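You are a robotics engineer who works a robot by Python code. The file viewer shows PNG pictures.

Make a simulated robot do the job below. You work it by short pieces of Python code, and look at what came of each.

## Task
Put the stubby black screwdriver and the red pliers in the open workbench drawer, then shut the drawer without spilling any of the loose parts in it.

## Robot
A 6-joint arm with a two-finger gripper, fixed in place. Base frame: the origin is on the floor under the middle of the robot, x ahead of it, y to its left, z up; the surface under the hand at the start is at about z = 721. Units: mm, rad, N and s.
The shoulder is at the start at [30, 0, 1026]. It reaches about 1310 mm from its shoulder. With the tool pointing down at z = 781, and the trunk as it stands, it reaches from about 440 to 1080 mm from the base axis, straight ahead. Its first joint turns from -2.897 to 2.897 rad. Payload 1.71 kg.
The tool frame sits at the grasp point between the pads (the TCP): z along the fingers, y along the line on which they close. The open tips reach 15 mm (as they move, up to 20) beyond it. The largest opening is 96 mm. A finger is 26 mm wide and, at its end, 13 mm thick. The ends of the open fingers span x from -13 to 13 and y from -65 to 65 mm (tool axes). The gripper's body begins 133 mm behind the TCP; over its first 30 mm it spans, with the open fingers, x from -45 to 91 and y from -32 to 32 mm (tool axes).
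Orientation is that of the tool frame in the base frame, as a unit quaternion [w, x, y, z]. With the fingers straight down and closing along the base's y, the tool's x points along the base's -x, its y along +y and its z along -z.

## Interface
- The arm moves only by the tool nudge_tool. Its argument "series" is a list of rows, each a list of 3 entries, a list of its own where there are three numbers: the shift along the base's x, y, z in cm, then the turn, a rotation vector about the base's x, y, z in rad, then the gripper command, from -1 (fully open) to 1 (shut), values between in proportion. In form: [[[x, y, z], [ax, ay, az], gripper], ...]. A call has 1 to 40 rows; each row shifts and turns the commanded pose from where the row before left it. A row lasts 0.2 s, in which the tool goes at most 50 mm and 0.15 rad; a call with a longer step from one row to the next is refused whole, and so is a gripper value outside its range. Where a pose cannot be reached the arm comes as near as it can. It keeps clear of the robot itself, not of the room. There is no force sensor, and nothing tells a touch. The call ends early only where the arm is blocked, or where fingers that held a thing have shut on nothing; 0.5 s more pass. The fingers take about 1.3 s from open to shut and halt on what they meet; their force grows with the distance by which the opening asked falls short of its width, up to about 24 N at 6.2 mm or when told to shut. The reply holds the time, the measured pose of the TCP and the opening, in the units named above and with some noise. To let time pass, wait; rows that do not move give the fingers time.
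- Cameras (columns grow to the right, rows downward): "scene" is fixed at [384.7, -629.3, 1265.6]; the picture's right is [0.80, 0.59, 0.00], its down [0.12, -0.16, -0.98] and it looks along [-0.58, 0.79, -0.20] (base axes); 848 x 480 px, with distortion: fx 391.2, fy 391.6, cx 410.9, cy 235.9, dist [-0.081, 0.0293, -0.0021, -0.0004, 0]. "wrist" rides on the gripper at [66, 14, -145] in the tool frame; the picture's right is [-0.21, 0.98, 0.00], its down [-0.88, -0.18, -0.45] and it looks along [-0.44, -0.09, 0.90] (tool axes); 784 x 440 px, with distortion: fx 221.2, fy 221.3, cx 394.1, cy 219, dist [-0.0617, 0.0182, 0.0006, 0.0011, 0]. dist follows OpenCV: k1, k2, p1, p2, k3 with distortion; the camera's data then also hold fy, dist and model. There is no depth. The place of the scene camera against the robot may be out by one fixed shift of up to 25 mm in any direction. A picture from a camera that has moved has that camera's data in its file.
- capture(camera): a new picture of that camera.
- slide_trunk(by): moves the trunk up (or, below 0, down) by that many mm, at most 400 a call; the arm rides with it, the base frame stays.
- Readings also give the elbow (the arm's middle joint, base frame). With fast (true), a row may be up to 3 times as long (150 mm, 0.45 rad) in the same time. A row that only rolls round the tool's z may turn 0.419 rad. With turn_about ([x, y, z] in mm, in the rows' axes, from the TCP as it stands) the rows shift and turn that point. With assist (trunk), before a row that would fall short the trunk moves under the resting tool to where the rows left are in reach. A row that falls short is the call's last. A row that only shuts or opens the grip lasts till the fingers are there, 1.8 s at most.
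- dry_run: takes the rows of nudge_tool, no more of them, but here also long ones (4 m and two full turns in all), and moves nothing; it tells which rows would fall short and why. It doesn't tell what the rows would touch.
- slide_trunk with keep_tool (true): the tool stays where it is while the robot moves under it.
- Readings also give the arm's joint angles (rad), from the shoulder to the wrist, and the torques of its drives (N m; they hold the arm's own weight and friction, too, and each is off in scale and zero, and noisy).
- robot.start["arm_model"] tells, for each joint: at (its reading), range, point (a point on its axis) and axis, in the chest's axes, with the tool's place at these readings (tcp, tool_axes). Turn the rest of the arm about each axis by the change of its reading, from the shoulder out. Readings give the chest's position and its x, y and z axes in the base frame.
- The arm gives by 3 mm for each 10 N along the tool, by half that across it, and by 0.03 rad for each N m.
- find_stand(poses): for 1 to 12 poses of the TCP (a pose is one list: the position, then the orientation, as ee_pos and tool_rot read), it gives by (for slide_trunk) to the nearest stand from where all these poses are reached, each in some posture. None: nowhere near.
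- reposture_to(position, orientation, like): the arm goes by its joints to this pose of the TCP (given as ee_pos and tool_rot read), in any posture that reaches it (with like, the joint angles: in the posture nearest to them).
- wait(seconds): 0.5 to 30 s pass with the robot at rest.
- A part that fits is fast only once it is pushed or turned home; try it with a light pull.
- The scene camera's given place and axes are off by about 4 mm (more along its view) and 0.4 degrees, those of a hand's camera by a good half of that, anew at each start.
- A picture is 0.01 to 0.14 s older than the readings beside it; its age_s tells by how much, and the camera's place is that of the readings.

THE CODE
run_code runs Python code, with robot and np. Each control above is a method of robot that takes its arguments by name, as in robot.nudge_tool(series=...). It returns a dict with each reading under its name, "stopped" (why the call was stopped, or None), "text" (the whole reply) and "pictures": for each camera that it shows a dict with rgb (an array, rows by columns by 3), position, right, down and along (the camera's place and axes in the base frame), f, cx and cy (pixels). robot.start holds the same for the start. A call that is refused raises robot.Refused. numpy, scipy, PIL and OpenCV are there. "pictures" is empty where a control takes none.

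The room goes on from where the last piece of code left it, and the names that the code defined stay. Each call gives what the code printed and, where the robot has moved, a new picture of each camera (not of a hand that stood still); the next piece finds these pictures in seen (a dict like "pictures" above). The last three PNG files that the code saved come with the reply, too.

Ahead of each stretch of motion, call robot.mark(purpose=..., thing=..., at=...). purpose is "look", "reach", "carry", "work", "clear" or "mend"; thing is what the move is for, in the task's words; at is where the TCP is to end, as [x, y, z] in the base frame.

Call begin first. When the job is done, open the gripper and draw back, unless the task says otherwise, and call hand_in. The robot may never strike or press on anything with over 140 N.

Request:
begin()

```text
The code runs in /workdir/runs/start0.
clock: 0.0
ee_pos: [282.8, 528.3, 1184.4]
tool_rot: [0.0, 0.001, 1.0, 0.001]
grip_width: 96.0
joint angles: [-1.157, 0.047, 0.0, 1.752, -0.012, 1.564, 1.157]
joint torques: [-0.75, -18.1, 0.83, -17.18, -0.04, 0.12, -0.01]
elbow: [37.7, 22.1, 1525.5]
trunk travel left (down, up): [-193.0, 197.0]
chest position: [15.6, -1.6, 1024.6]
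chest axes: [[0.9999, 0.0002, -0.0155], [-0.0002, 1.0, -0.0001], [0.0155, 0.0001, 0.9999]]
at 0 s; pictures: scene, wrist
```

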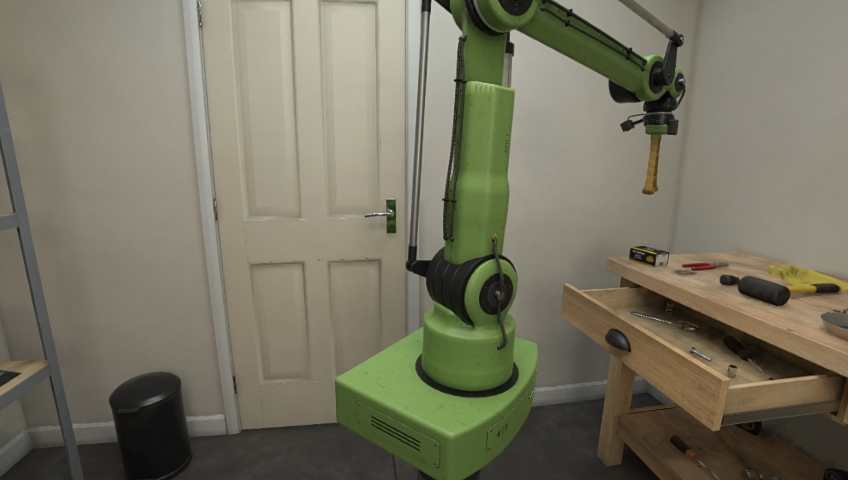

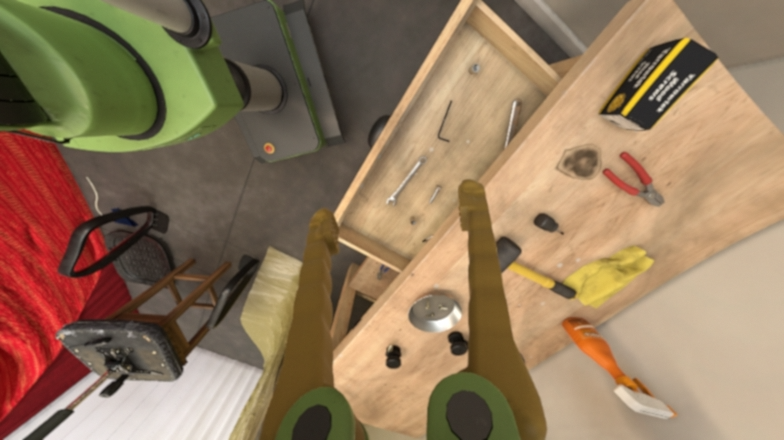

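```python
import cv2, json
from PIL import Image
s=robot.start
print(s.keys())
print(s['arm_model'])
for k,p in s['pictures'].items():
    print(k,{a:b for a,b in p.items() if a!='rgb'})
def crop(p,box,name,sc=4):
    im=Image.fromarray(p['rgb']).crop(box)
    im=im.resize((im.width*sc,im.height*sc),Image.BICUBIC)
    im.save(name)
P0=s['pictures']
crop(P0['scene'],(548,220,848,480),'a.png',4)
crop(P0['wrist'],(480,100,720,340),'b.png',5)
crop(P0['wrist'],(320,0,600,300),'c.png',4)
```

```text
dict_keys(['stopped', 'text', 'clock', 'ee_pos', 'tool_rot', 'grip_width', 'joint angles', 'joint torques', 'elbow', 'trunk travel left (down, up)', 'chest position', 'chest axes', 'pictures', 'arm_model'])
{'at': [-1.15785, 0.04695, 0.0, 1.75266, -0.01257, 1.56364, 1.15733], 'range': [[-2.86234, 2.86234], [-0.90757, 1.46608], [0.0, 0.0], [0.48869, 2.9147], [-2.86234, 2.86234], [-2.00713, 2.00713], [-3.00197, 3.00197]], 'point': [[16.8, -0.1, -177.3], [14.0, -0.1, 0.6], [14.5, 6.3, 150.3], [15.7, 21.4, 499.4], [198.9, 436.5, 418.9], [239.0, 528.1, 419.6], [241.0, 528.2, 354.6]], 'axis': [[0.0155, 0.0001, -0.9999], [0.0, 0.0, 0.0], [0.0, 0.0, 0.0], [0.0, 0.0, 0.0], [0.4013, 0.9159, 0.0063], [-0.9155, 0.4013, -0.0268], [0.03, 0.0016, -0.9996]], 'slides': [False, False, False, False, False, False, False], 'tcp': [246.6, 528.4, 167.7], 'tool_axes': [[-0.9996, -0.0006, -0.03], [-0.0006, 1.0, 0.0015], [0.03, 0.0016, -0.9996]]}
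scene {'position': array([ 384.7, -629.3, 1265.6]), 'right': array([0.8048, 0.5935, 0.    ]), 'down': array([ 0.1213, -0.1645, -0.9789]), 'along': array([-0.581 ,  0.7878, -0.2044]), 'f': 391.2, 'cx': 410.9, 'cy': 235.9, 'fy': 391.6, 'dist': array([-0.081 ,  0.0293, -0.0021, -0.0004,  0.    ]), 'model': 'radial', 'age_s': 0.034}
wrist {'position': array([ 216.7,  541.8, 1329.6]), 'right': array([0.2052, 0.9787, 0.0011]), 'down': array([ 0.8771, -0.1844,  0.4435]), 'along': array([ 0.4342, -0.09  , -0.8963]), 'f': 221.2, 'cx': 394.1, 'cy': 219.0, 'fy': 221.3, 'dist': array([-0.0617,  0.0182,  0.0006,  0.0011,  0.    ]), 'model': 'radial', 'age_s': 0.041}
at 0 s; pictures: a.png, b.png, c.png
```

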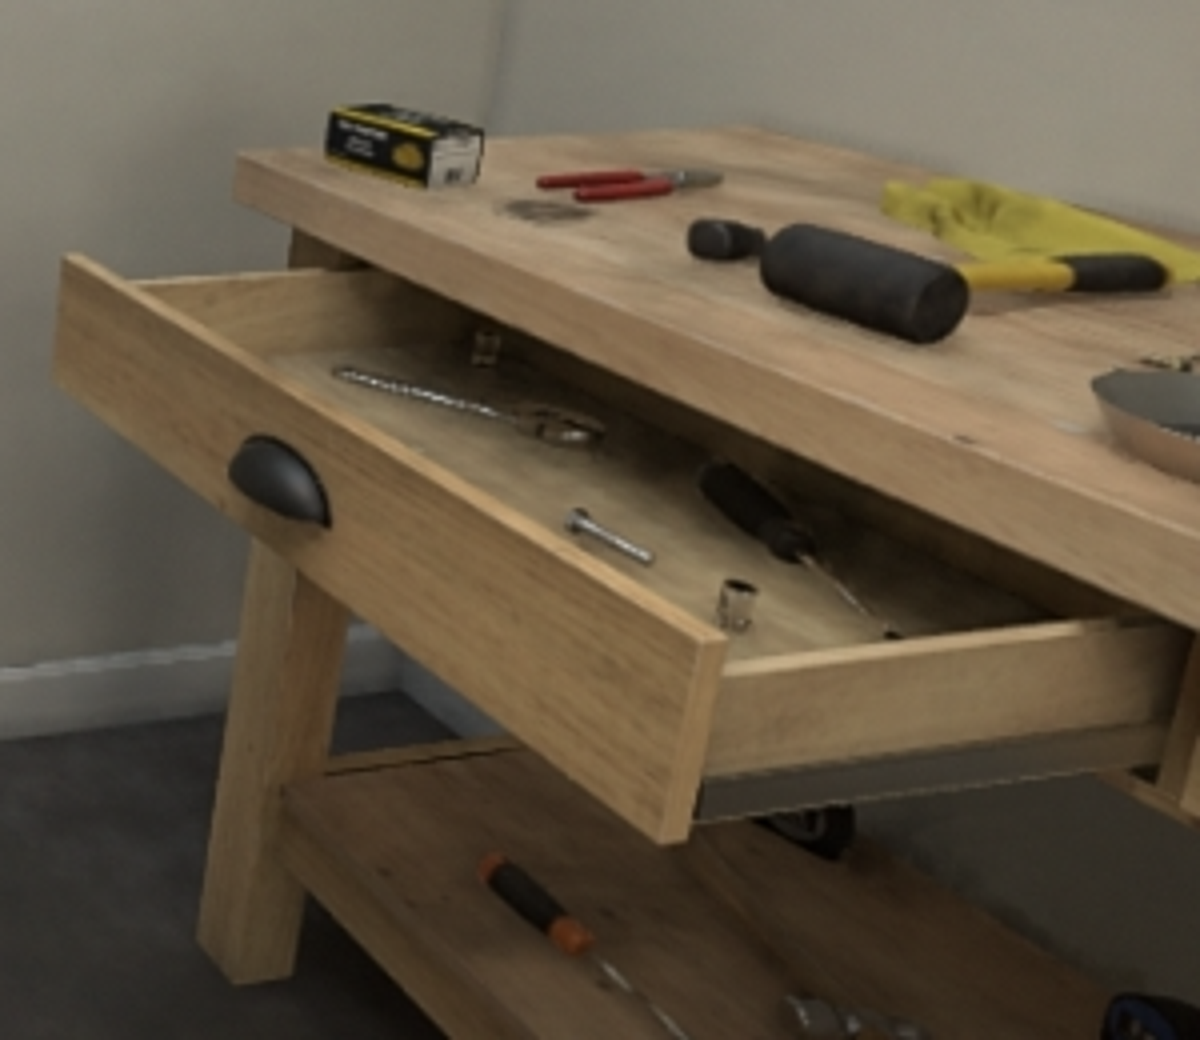

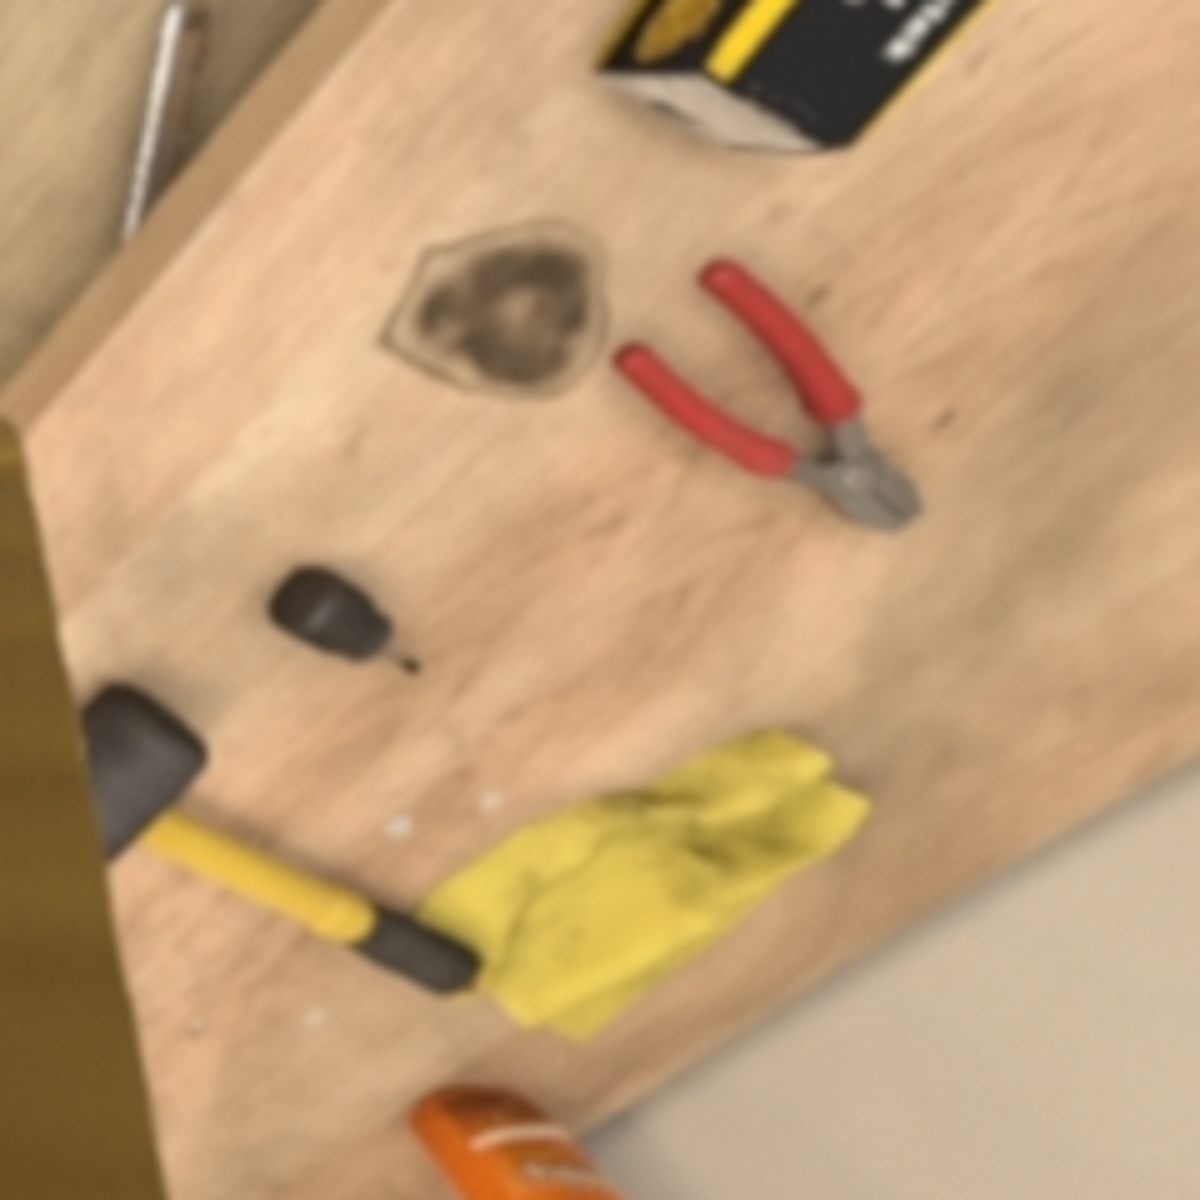

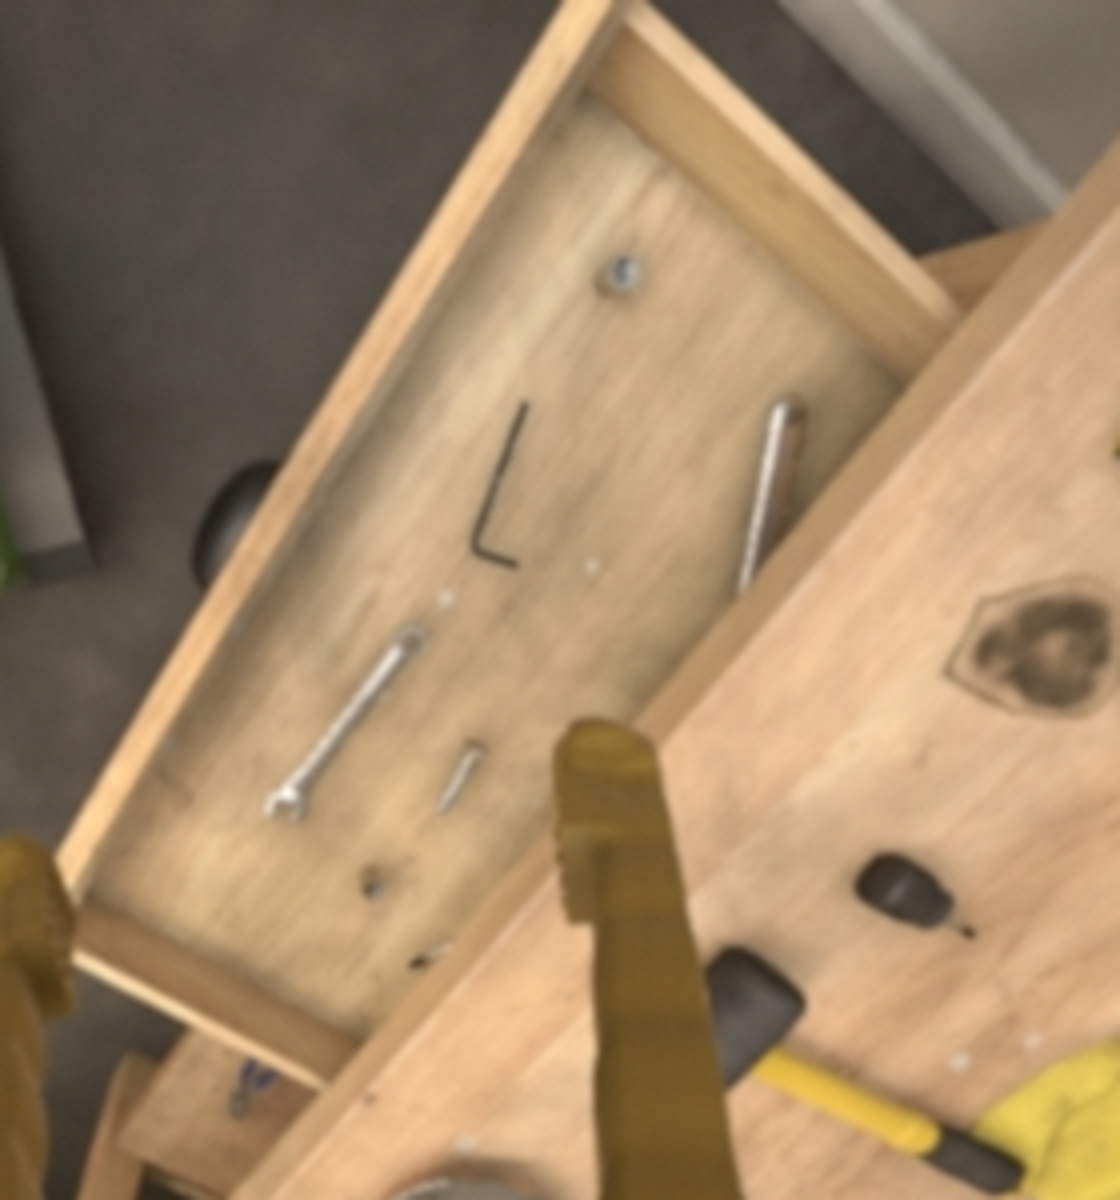

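```python
from scipy.spatial.transform import Rotation as R
np.set_printoptions(precision=3,suppress=True)
def Kof(p): return np.array([[p['f'],0,p['cx']],[0,p.get('fy',p['f']),p['cy']],[0,0,1.]])
def ray(p,uv):
    n=cv2.undistortPointsIter(np.array([[uv]],float),Kof(p),np.array(p['dist'],float),None,None,(3,100,1e-9))[0,0]
    d=n[0]*np.array(p['right'])+n[1]*np.array(p['down'])+np.array(p['along'])
    return np.array(p['position'],float),d/np.linalg.norm(d)
def onz(p,uv,z):
    o,d=ray(p,uv); return o+d*(z-o[2])/d[2]
def proj(p,X):
    X=np.atleast_2d(np.array(X,float))-p['position']
    M=np.array([p['right'],p['down'],p['along']])
    c=X@M.T
    return cv2.projectPoints(c,np.zeros(3),np.zeros(3),Kof(p),np.array(p['dist'],float))[0][:,0]
def tri(*obs):
    A=np.zeros((3,3));b=np.zeros(3);rs=[]
    for p,uv in obs:
        o,d=ray(p,uv);M=np.eye(3)-np.outer(d,d);A+=M;b+=M@o;rs.append((o,M))
    X=np.linalg.solve(A,b)
    return X,[round(float(np.linalg.norm(M@(X-o))),1) for o,M in rs]
S,W=P0['scene'],P0['wrist']
a=lambda x,y:(548+x/4-.5,220+y/4-.5)
b=lambda x,y:(480+x/5-.5,100+y/5-.5)
c=lambda x,y:(320+x/4-.5,0+y/4-.5)
for n,u,v in [('plier tip',a(722,178),b(908,522)),('h far',a(538,183),b(712,268)),('h near',a(574,195),b(624,352)),('sd',a(724,240),b(328,612)),
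 ('box corner',a(428,188),b(598,68)),('bolt head',a(577,520),c(476,750)),('bolt end',a(652,560),c(443,810)),('socket',a(737,605),c(373,882)),('ratchet end',a(336,372),c(788,403)),
 ('mallet end',a(1166,273),b(478,975)),('drawer corner near',a(715,638),c(62,960)),('far side/front',a(130,283),c(632,8)),('stain',a(547,210),b(510,310))]:
    print(n,*tri((S,u),(W,v)))
```

```text
plier tip [ 530.537 1111.562  880.67 ] [7.1, 7.1]
h far [387.898 986.523 883.902] [6.6, 6.6]
h near [416.358 956.099 884.845] [5.9, 5.9]
sd [514.412 835.508 892.965] [7.2, 7.2]
box corner [302.829 927.288 880.342] [8.7, 8.7]
bolt head [441.499 626.446 729.581] [6.9, 6.9]
bolt end [485.313 597.686 724.668] [7.7, 7.7]
socket [527.836 536.89  734.421] [7.1, 7.1]
ratchet end [257.816 845.222 724.91 ] [6.7, 6.7]
mallet end [784.877 956.168 883.043] [8.0, 8.0]
drawer corner near [497.56  318.52  814.266] [2.9, 2.9]
far side/front [ 87.997 727.317 815.588] [19.3, 19.3]
stain [394.398 910.423 878.374] [9.4, 9.4]
at 0 s; pictures: none, as the robot has not moved
```

```python
print(proj(S,[[282.8,528.3,1184.4],[282.8,528.3-55,1169.4],[282.8,528.3+55,1169.4]]))
crop(S,(610,100,700,210),'a.png',10)
def topview(p,z,x0,x1,y0,y1,name,res=1.0,grid=50,marks=()):
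    # picture: right=+x, up=+y
    xs=np.arange(x0,x1,res);ys=np.arange(y1,y0,-res)
    X,Y=np.meshgrid(xs,ys)
    pts=np.stack([X.ravel(),Y.ravel(),np.full(X.size,z)],1)
    uv=proj(p,pts).reshape(X.shape+(2,)).astype(np.float32)
    im=cv2.remap(p['rgb'],uv[...,0],uv[...,1],cv2.INTER_CUBIC).copy()
    for x in range(int(np.ceil(x0/grid))*grid,int(x1),grid):
        for y in range(int(np.ceil(y0/grid))*grid,int(y1),grid):
            cv2.drawMarker(im,(int((x-x0)/res),int((y1-y)/res)),(0,80,255),cv2.MARKER_CROSS,7,1)
        cv2.putText(im,str(x),(int((x-x0)/res)-12,12),0,.4,(0,80,255))
    for y in range(int(np.ceil(y0/grid))*grid,int(y1),grid):
        cv2.putText(im,str(y),(0,int((y1-y)/res)+4),0,.4,(0,80,255))
    for m in marks:
        cv2.circle(im,(int((m[0]-x0)/res),int((y1-m[1])/res)),3,(0,255,0),-1)
    Image.fromarray(im).save(name)
topview(W,880,100,950,400,1250,'b.png',0.8)
topview(W,721,0,750,250,1000,'c.png',0.7)
```

```text
[[643.954 188.023]
 [640.938 195.524]
 [645.463 192.239]]
at 0 s; pictures: a.png, b.png, c.png
```

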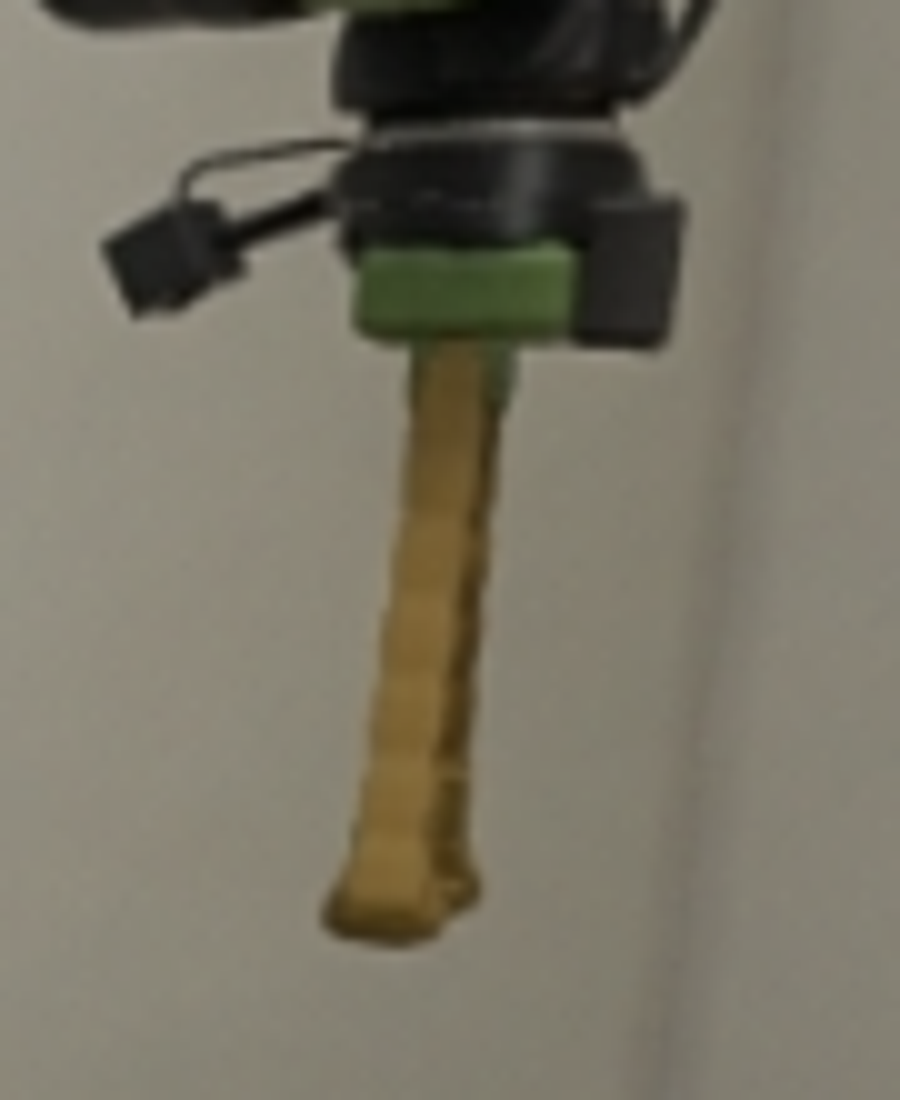

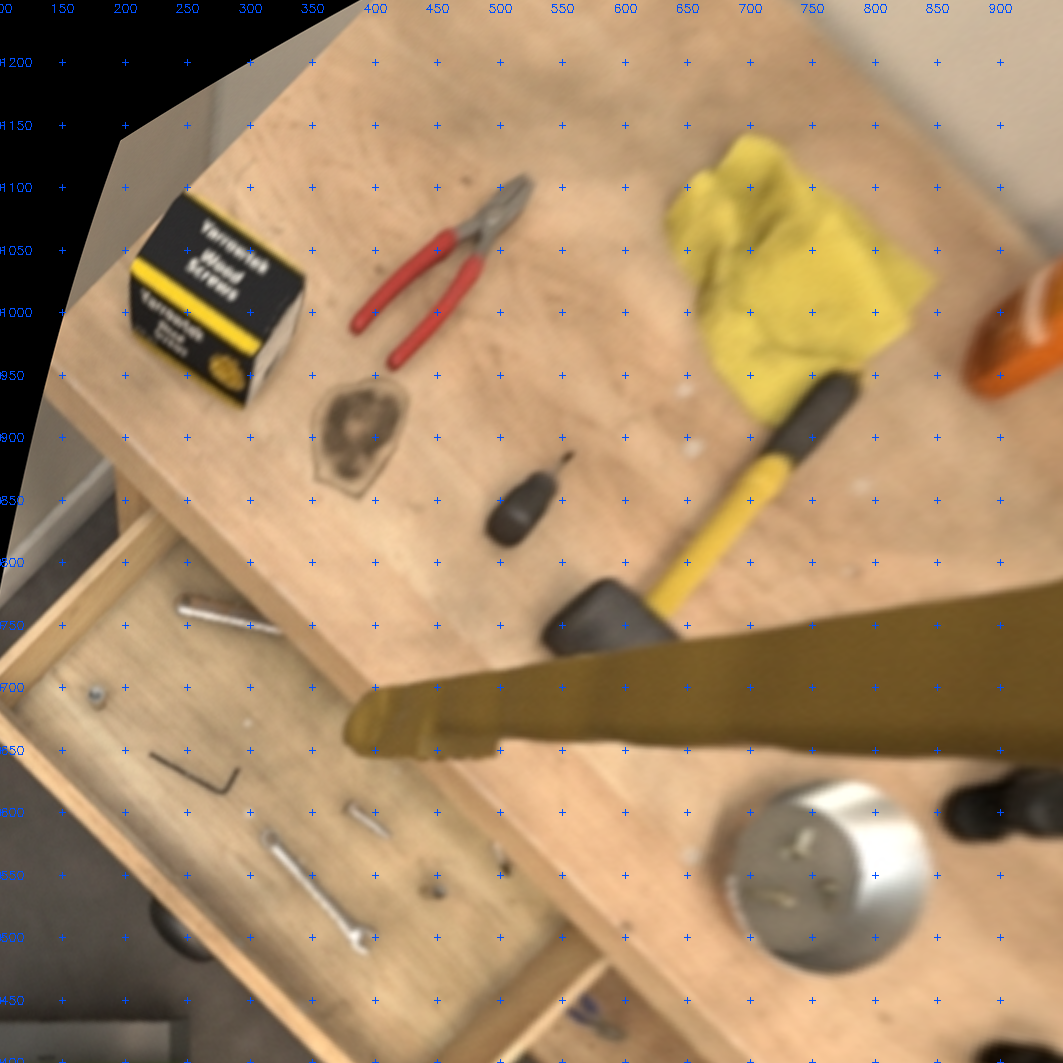

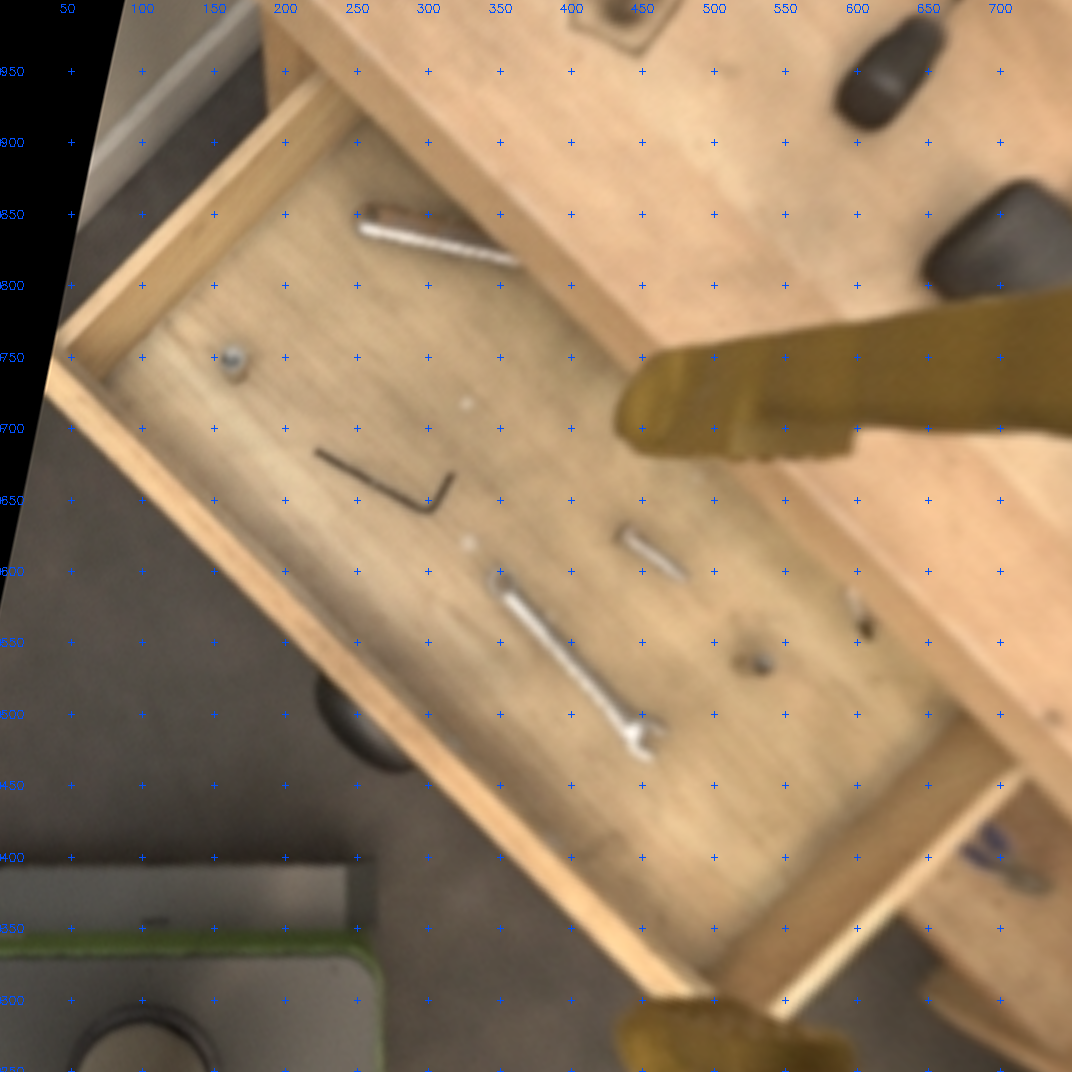

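```python
crop(W,(360,280,500,390),'a.png',8)
crop(W,(250,160,560,440),'b.png',4)
def quat(Rm):
    q=R.from_matrix(Rm).as_quat(); return [q[3],q[0],q[1],q[2]]
def rotm(q): return R.from_quat([q[1],q[2],q[3],q[0]]).as_matrix()
R0=np.diag([-1.,1,-1])
def ori(yaw,lean=0):
    # yaw deg about z ; lean deg: fingers point outward along the yaw direction
    return R.from_euler('z',yaw,degrees=True).as_matrix()@R.from_euler('y',-lean,degrees=True).as_matrix()@R0
print(ori(48,20))
for nm,pos,o in [('sd',[515,838,895],ori(50))]+[('pl%d'%l,[458,1036,898],ori(48,l)) for l in (0,10,15,20,25,30,35)]+[('pl up%d'%l,[440,1016,960],ori(48,l)) for l in (15,20,25,30)]+[('dr',[300,720,740],ori(48)),('dr2',[350,660,740],ori(48,25)),('push0',[230,470,780],ori(46,0)),('push30',[230,470,780],ori(46,30)),('push45',[230,470,780],ori(46,45)),('pushend',[470,720,780],ori(46,30))]:
    r=robot.find_stand(poses=[list(pos)+quat(o)])
    print(nm,r['text'])
```

```text
[[-0.629 -0.743  0.229]
 [-0.698  0.669  0.254]
 [-0.342  0.    -0.94 ]]
sd by: 0.0
pl0 by: None
pl10 by: None
pl15 by: None
pl20 by: None
pl25 by: None
pl30 by: 100.0
pl35 by: 0.0
pl up15 by: None
pl up20 by: None
pl up25 by: 100.0
pl up30 by: 100.0
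dr by: 0.0
dr2 by: 0.0
push0 by: 0.0
push30 by: -100.0
push45 by: -100.0
pushend by: 0.0
at 0 s; pictures: scene, wrist, a.png, b.png
```

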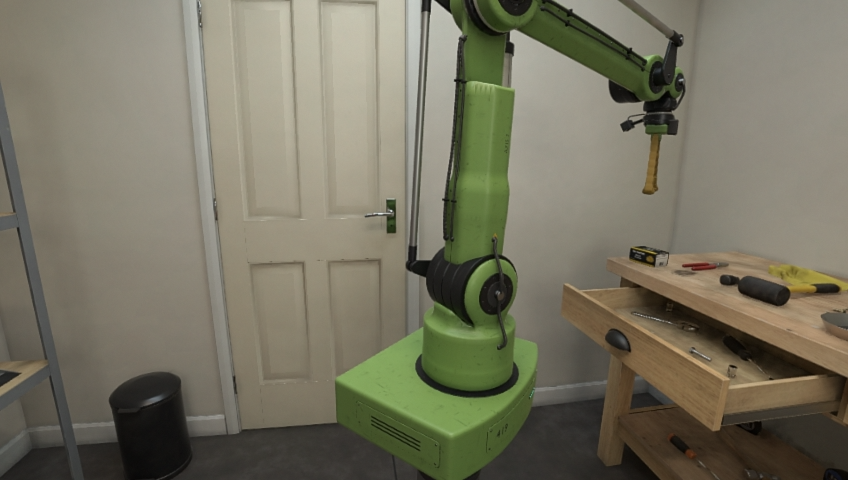

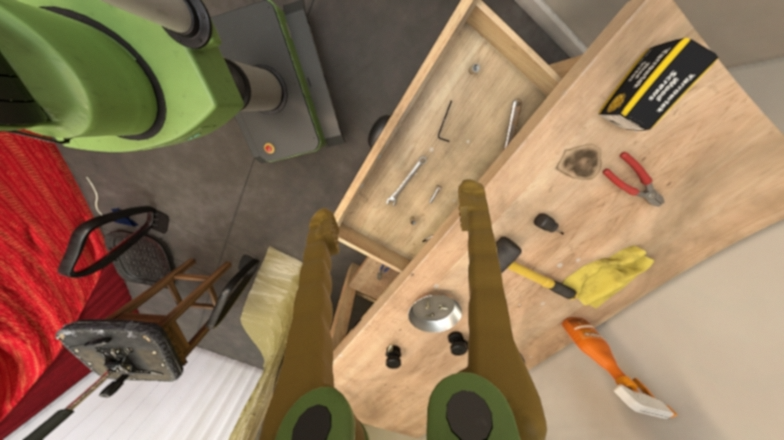

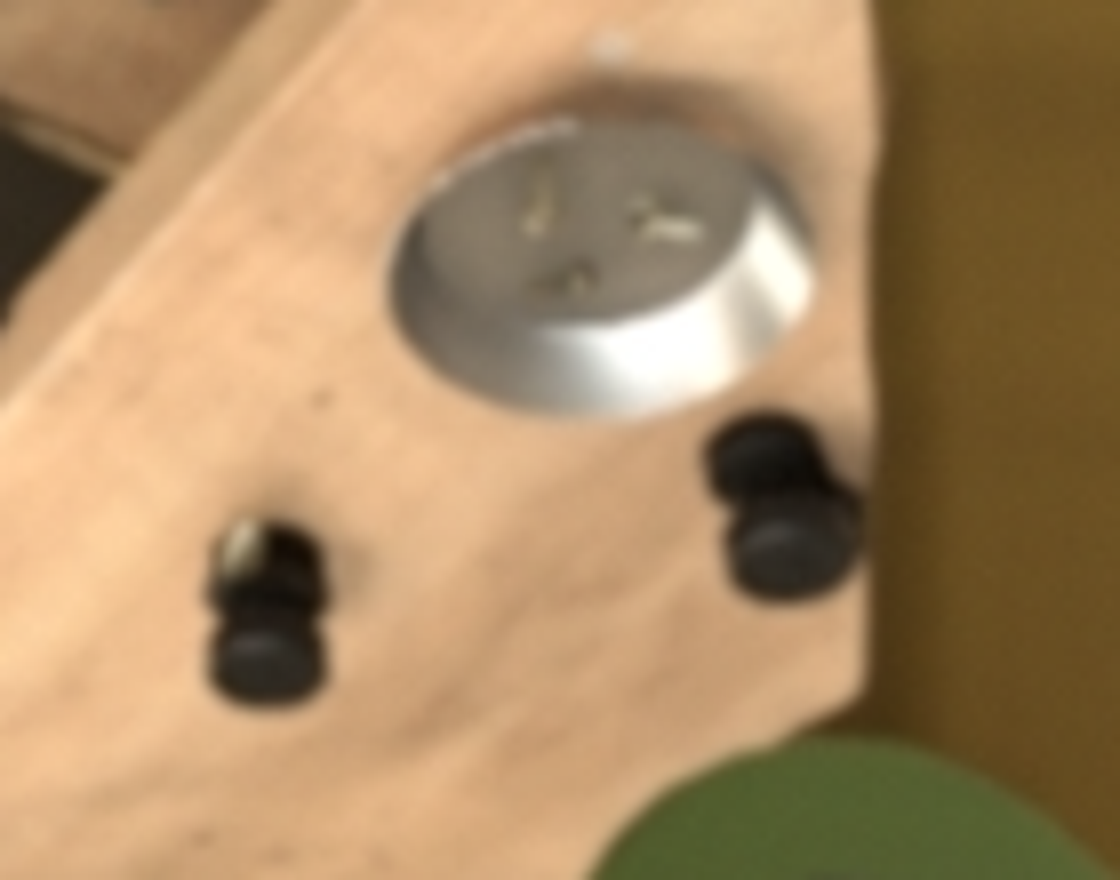

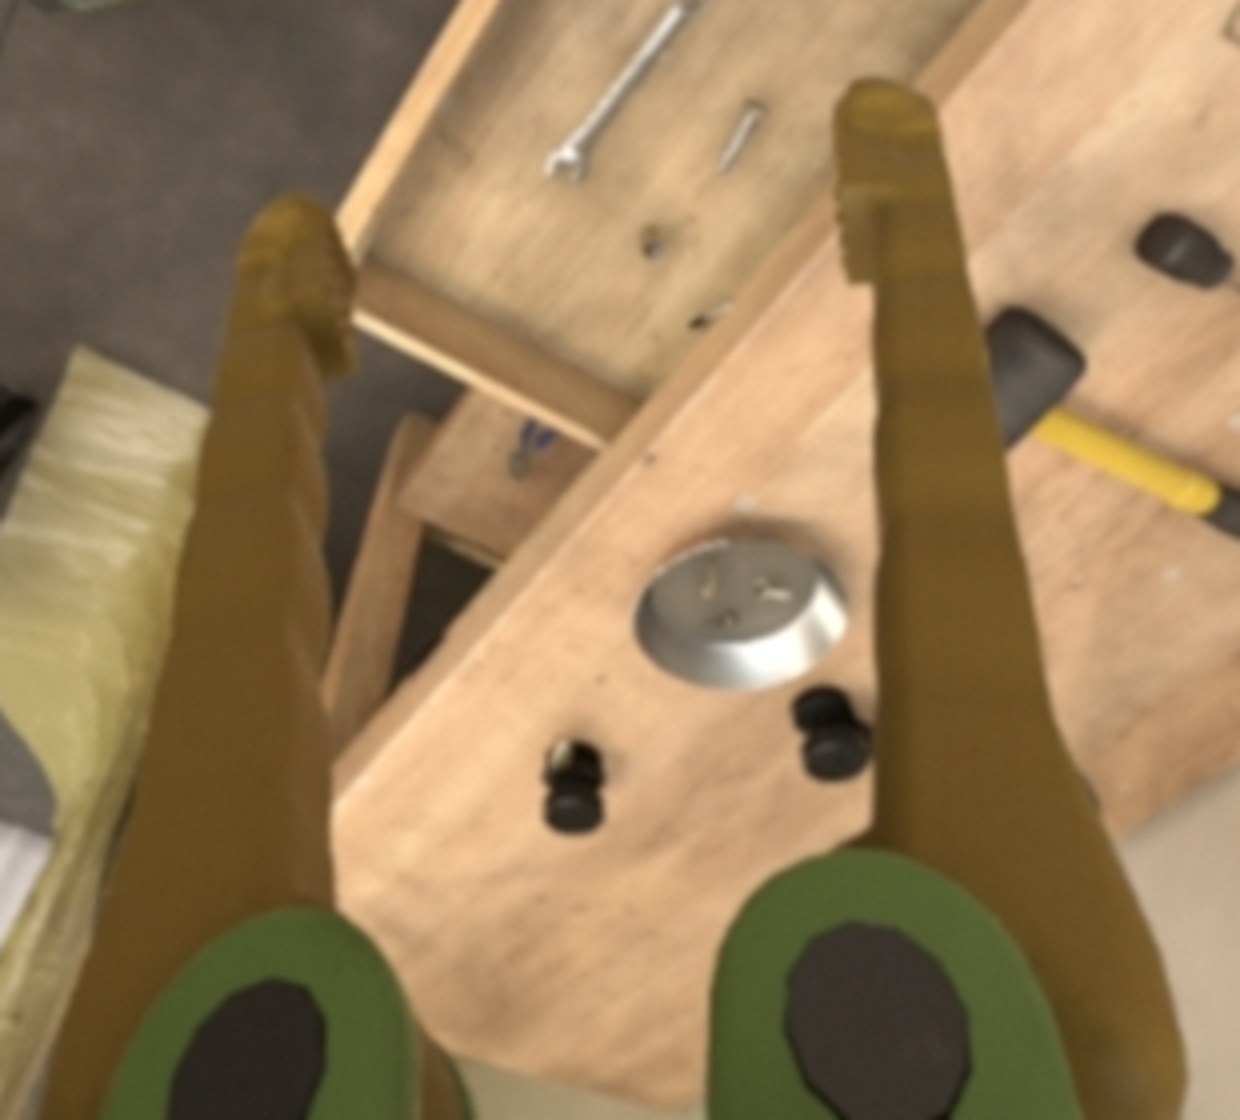

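```python
from scipy.spatial.transform import Slerp
cmd={'p':np.array(s['ee_pos'],float),'R':rotm(s['tool_rot']),'g':-1.0}
G=lambda w: float(np.clip(1-w/48,-1,1))
def plan(wps,vmax=42,wmax=0.125,blend=40,n=None,start=None,ramp=(2.0,2.5)):
    """wps: list of (pos,Rm,g). rounded corners, soft start and stop"""
    st=start or cmd
    Ps=[st['p']]+[np.array(w[0],float) for w in wps]
    Rs=R.from_matrix([st['R']]+[w[1] for w in wps])
    gs=[st['g']]+[w[2] for w in wps]
    L=[0]
    for i in range(len(wps)):
        L.append(L[-1]+max(np.linalg.norm(Ps[i+1]-Ps[i]),(Rs[i+1]*Rs[i].inv()).magnitude()*vmax/wmax,1e-3))
    L=np.array(L);Ps=np.array(Ps);sl=Slerp(L,Rs)
    def at(x):
        h=min(blend,x,L[-1]-x); xs=np.clip(x+np.linspace(-h,h,21),0,L[-1])
        return np.array([np.interp(xs,L,Ps[:,k]).mean() for k in range(3)]),sl(xs).mean(),float(np.interp(x,L,gs))
    if n is None: n=int(np.ceil(L[-1]/vmax+sum(ramp)/2))
    t=np.linspace(0,n,n*50+1)
    v=np.minimum(1,np.minimum(t/ramp[0],(n-t)/ramp[1]));x=np.concatenate([[0],np.cumsum((v[1:]+v[:-1])/2)]);x=x/x[-1]*L[-1]
    rows=[];p0,r0=Ps[0],Rs[0];poses=[]
    for xi in x[50::50]:
        p,r,g=at(min(xi,L[-1]))
        rows.append([((p-p0)/10).tolist(),(r*r0.inv()).as_rotvec().tolist(),g]);p0,r0=p,r;poses.append((p,r.as_matrix(),g))
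    return rows,poses
log=[]
def show(r):
    print('stopped',r['stopped'],'| t',r['clock'],'ee',r['ee_pos'],'cmd',cmd['p'],'w',r['grip_width'])
    print(' rot err',(R.from_matrix(rotm(r['tool_rot']))*R.from_matrix(cmd['R']).inv()).as_rotvec(),'q',r['joint angles'],'tq',r['joint torques'],'trunk',r['trunk travel left (down, up)'])
def go(wps,extra=(),kw={},**k):
    rows,poses=plan(wps,**k)
    rows=rows+list(extra)
    r=robot.nudge_tool(series=rows,**kw)
    cmd['p'],cmd['R'],_=poses[-1];cmd['g']=rows[-1][2]
    log.append(r);print(len(rows),'rows');show(r)
    if r['stopped']: print(r['text'])
    return r
wp=[([513,834,985],ori(50),G(70))]
rows,_=plan(wp)
d=robot.dry_run(series=rows);print(d['text']);print(d.keys())
```

```text
would fall short: row 3, 4, 5, 6, 7, 8, 9, 10, 11, 12 (row 3: the arm would meet the robot's body; short by 39.0 mm and 0.087 rad; another posture of the arm reaches the last pose; with assist the robot looks for a place from which the rows are in reach)
dict_keys(['stopped', 'text', 'would fall short', 'pictures'])
at 0 s; pictures: scene, wrist
```

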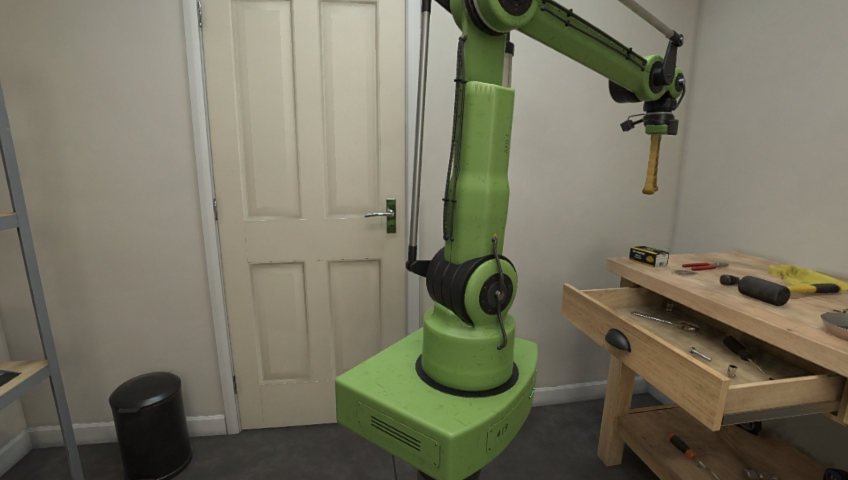

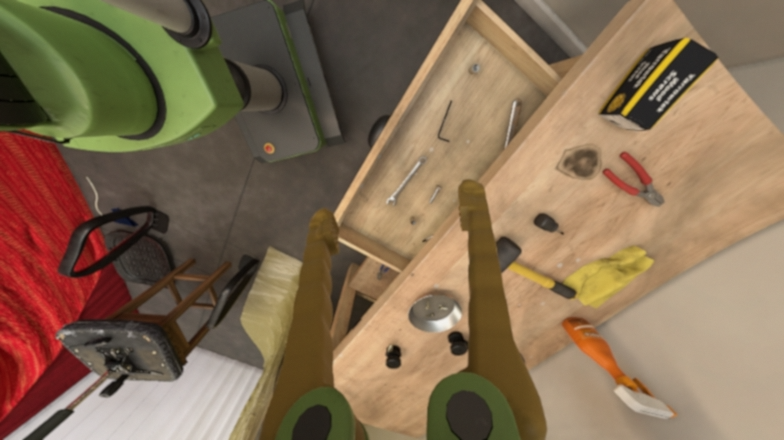

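```python
def dry(wps,**k):
    rows,_=plan(wps,**k)
    return len(rows),robot.dry_run(series=rows)['text']
p0=cmd['p']
for nm,wp in [('shift only',[([513,834,985],ori(0),G(70))]),('shift only open',[([513,834,985],ori(0),-1)]),('turn only',[(p0,ori(50),-1)]),('turn only -',[(p0,ori(-50),-1)]),('lean10',[([513,834,985],ori(50,10),G(70))]),('lean20',[([513,834,985],ori(50,20),G(70))]),('lean30',[([513,834,985],ori(50,30),G(70))]),('level',[([513,834,1184],ori(0),-1)]),('down',[(p0-[0,0,200],ori(0),-1)])]:
    print(nm,dry(wp))
```

```text
shift only (13, "would fall short: row 3, 4, 5, 6, 7, 8, 9, 10, 11, 12 (row 3: the arm would meet the robot's body; short by 39.0 mm and 0.0 rad; another posture of the arm reaches the last pose; with assist the robot looks for a place from which the rows are in reach)")
shift only open (13, 'every row is in reach')
turn only (10, 'every row is in reach')
turn only - (10, 'every row is in reach')
lean10 (13, "would fall short: row 3, 4, 5, 6, 7, 8, 9, 10, 11, 12 (row 3: the arm would meet the robot's body; short by 19.0 mm and 0.035 rad; another posture of the arm reaches the last pose; with assist the robot looks for a place from which the rows are in reach)")
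lean20 (13, "would fall short: row 4, 5, 6, 7, 8, 9, 10, 11, 12, 13 (row 4: the arm would meet the robot's body; short by 37.0 mm and 0.087 rad; another posture of the arm reaches the last pose; with assist the robot looks for a place from which the rows are in reach)")
lean30 (13, 'every row is in reach')
level (12, "would fall short: row 1, 2, 3, 4, 5, 6, 7, 8, 9, 10, 11, 12 (row 1: the arm would meet the robot's body; short by 9.0 mm and 0.0 rad; another posture of the arm reaches the last pose; with assist the robot looks for a place from which the rows are in reach)")
down (8, 'every row is in reach')
at 0 s; pictures: scene, wrist
```

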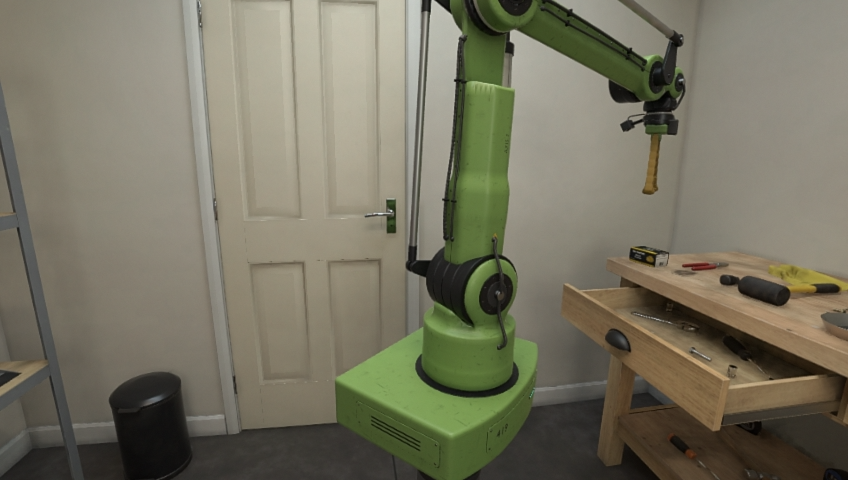

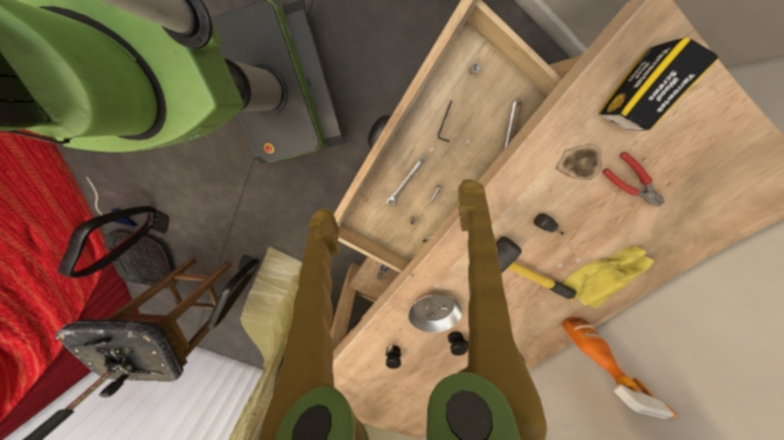

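```python
for nm,wp in [('shift only',[([513,834,985],ori(0),G(70))]),('shift only open',[([513,834,985],ori(0),-1)]),('turn open',[([513,834,985],ori(50),-1)]),('turn 70',[([513,834,985],ori(50),G(70))]),('level',[([513,834,1184],ori(0),-1)]),('level short',[([350,620,1184],ori(0),-1)]),('lean10 open',[([513,834,985],ori(50,10),-1)]),('lean20 open',[([513,834,985],ori(50,20),-1)]),('turn 70 b',[([505,825,975],ori(50),G(70))]),('grip only',[(p0+[0,0,-1],ori(0),G(70))])]:
    for i in range(2): print(nm,str(dry(wp))[:150])
print(robot.dry_run(series=[[[23,30.6,-20],[0,0,.87],G(70)]])['text'])
print(robot.dry_run(series=[[[23,30.6,-20],[0,0,.87],-1]])['text'])
```

```text
shift only (13, "would fall short: row 3, 4, 5, 6, 7, 8, 9, 10, 11, 12 (row 3: the arm would meet the robot's body; short by 39.0 mm and 0.0 rad; another posture
shift only (13, "would fall short: row 3, 4, 5, 6, 7, 8, 9, 10, 11, 12 (row 3: the arm would meet the robot's body; short by 39.0 mm and 0.0 rad; another posture
shift only open (13, 'every row is in reach')
shift only open (13, 'every row is in reach')
turn open (13, 'every row is in reach')
turn open (13, 'every row is in reach')
turn 70 (13, "would fall short: row 3, 4, 5, 6, 7, 8, 9, 10, 11, 12 (row 3: the arm would meet the robot's body; short by 39.0 mm and 0.087 rad; another postu
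turn 70 (13, "would fall short: row 3, 4, 5, 6, 7, 8, 9, 10, 11, 12 (row 3: the arm would meet the robot's body; short by 39.0 mm and 0.087 rad; another postu
level (12, "would fall short: row 1, 2, 3, 4, 5, 6, 7, 8, 9, 10, 11, 12 (row 1: the arm would meet the robot's body; short by 9.0 mm and 0.0 rad; another po
level (12, "would fall short: row 1, 2, 3, 4, 5, 6, 7, 8, 9, 10, 11, 12 (row 1: the arm would meet the robot's body; short by 9.0 mm and 0.0 rad; another po
level short (5, "would fall short: row 1, 2, 3, 4, 5 (row 1: the arm would meet the robot's body; short by 9.0 mm and 0.0 rad; another posture of the arm reaches 
level short (5, "would fall short: row 1, 2, 3, 4, 5 (row 1: the arm would meet the robot's body; short by 9.0 mm and 0.0 rad; another posture of the arm reaches 
lean10 open (13, 'every row is in reach')
lean10 open (13, 'every row is in reach')
lean20 open (13, 'every row is in reach')
lean20 open (13, 'every row is in reach')
turn 70 b (13, 'every row is in reach')
turn 70 b (13, 'every row is in reach')
grip only (3, 'every row is in reach')
grip only (3, 'every row is in reach')
would fall short: row 1 (row 1: the arm would meet the robot's body; short by 384.0 mm and 0.785 rad; another posture of the arm reaches the last pose; with assist the robot looks for a place from which the rows are in reach)
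would fall short: row 1 (row 1: the arm would meet the robot's body; short by 384.0 mm and 0.785 rad; another posture of the arm reaches the last pose; with assist the robot looks for a place from which the rows are in reach)
at 0 s; pictures: scene, wrist
```

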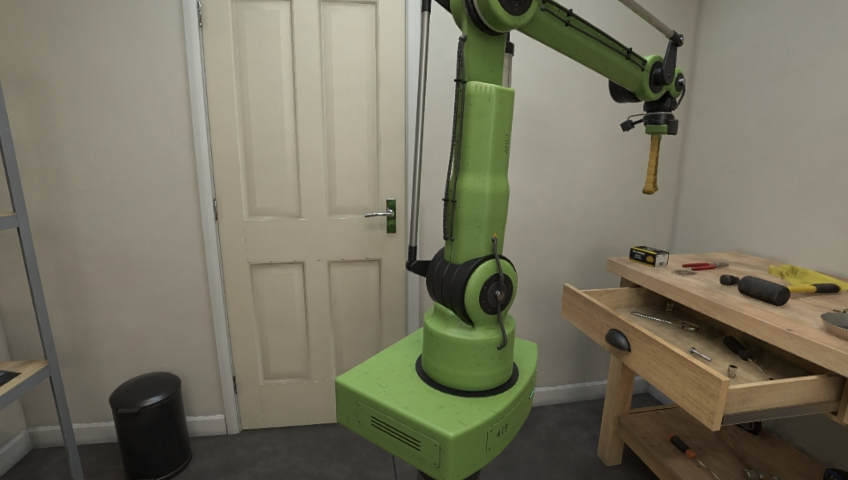

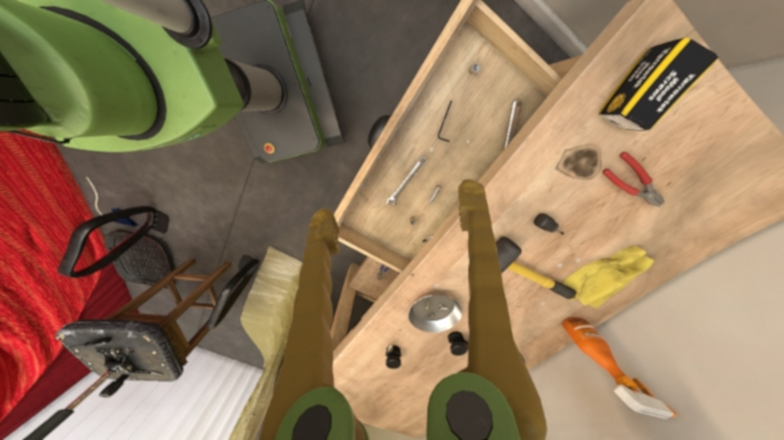

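```python
wp=[([385,662,1068],ori(23),G(80)),([510,830,975],ori(50),G(70))]
n,t=dry(wp,blend=120);print(n,t)
if t.startswith('every'):
    robot.mark(purpose='reach',thing='stubby black screwdriver',at=[512,834,895])
    r=go(wp,blend=120)
```

```text
13 every row is in reach
13 rows
stopped None | t 3.8 ee [509.0, 830.8, 974.8] cmd [510. 830. 975.] w 69.7
 rot err [-0.002 -0.001  0.001] q [-1.065, 0.923, 0.0, 1.768, -0.014, 1.564, 0.19] tq [-1.11, -44.33, 0.43, -17.11, -0.1, 0.1, 0.04] trunk [-193.0, 197.0]
at 4 s; pictures: scene, wrist
```

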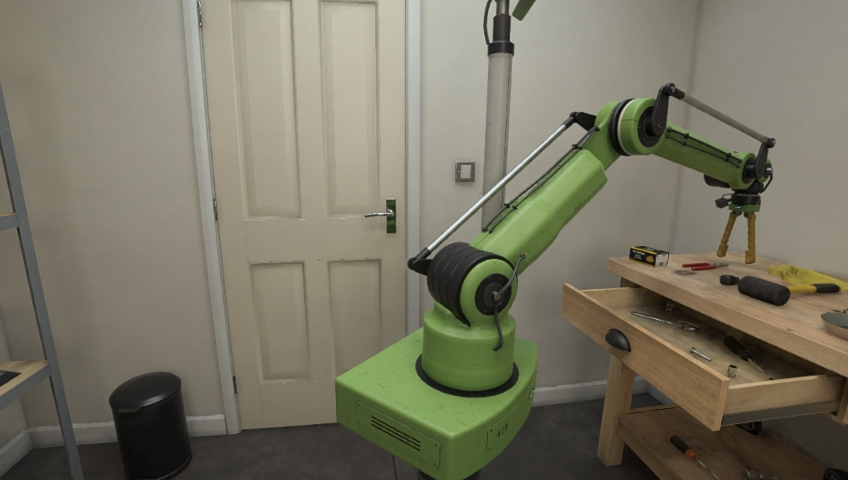

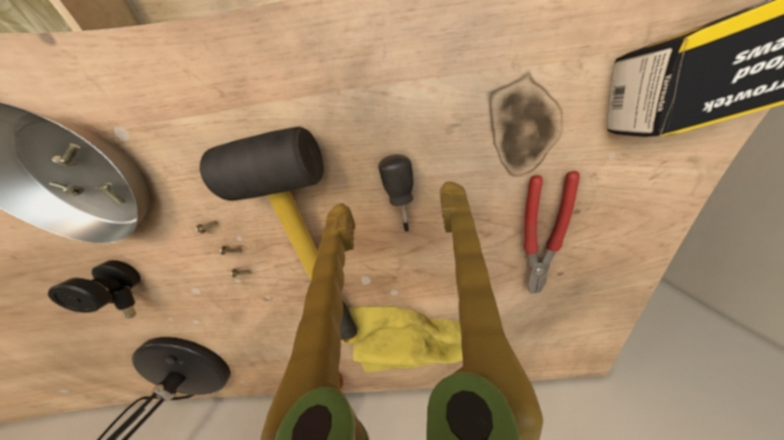

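```python
W1,S1=seen['wrist'],seen['scene']
crop(W1,(340,50,620,310),'a.png',4)
def warp(p,z,x0,x1,y0,y1,res=1.):
    xs=np.arange(x0,x1,res);ys=np.arange(y1,y0,-res);X,Y=np.meshgrid(xs,ys)
    uv=proj(p,np.stack([X.ravel(),Y.ravel(),np.full(X.size,z)],1)).reshape(X.shape+(2,)).astype(np.float32)
    return cv2.remap(p['rgb'],uv[...,0],uv[...,1],cv2.INTER_CUBIC)
def hp(im):
    g=im[...,1].astype(np.float32);return cv2.GaussianBlur(g,(0,0),2)-cv2.GaussianBlur(g,(0,0),10)
def sweep(A,B,box,zs,m=12):
    x0,x1,y0,y1=box
    for z in zs:
        ia=hp(warp(A,z,x0-m,x1+m,y0-m,y1+m));ib=hp(warp(B,z,x0-m,x1+m,y0-m,y1+m))[m:-m,m:-m]
        cc=cv2.matchTemplate(ia,ib,cv2.TM_CCOEFF_NORMED);cc=cv2.resize(cc,None,fx=9,fy=9,interpolation=cv2.INTER_CUBIC);_,mx,_,l=cv2.minMaxLoc(cc)
        print(z,round(mx,3),round((l[0]-4)/9-m,1),round(-((l[1]-4)/9-m),1),end=' | ')
    print()
sweep(W,W1,(345,430,850,945),range(865,895,5))
sweep(W,W1,(375,530,950,1120),range(870,900,5))
topview(W1,880,300,700,700,1150,'b.png',0.4)
crop(S1,(670,170,800,320),'c.png',7)
print(W1['position'])
```

```text
865 0.965 10.4 7.2 | 870 0.983 7.2 5.4 | 875 0.99 3.6 3.6 | 880 0.991 0.3 1.7 | 885 0.986 -3.2 -0.1 | 890 0.976 -6.4 -1.6 | 
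870 0.872 8.6 4.4 | 875 0.882 5.6 3.6 | 880 0.889 3.3 3.4 | 885 0.892 0.3 2.8 | 890 0.893 -2.4 2.4 | 895 0.888 -4.7 2.4 | 
[ 456.4  788.6 1121.1]
at 4 s; pictures: a.png, b.png, c.png
```

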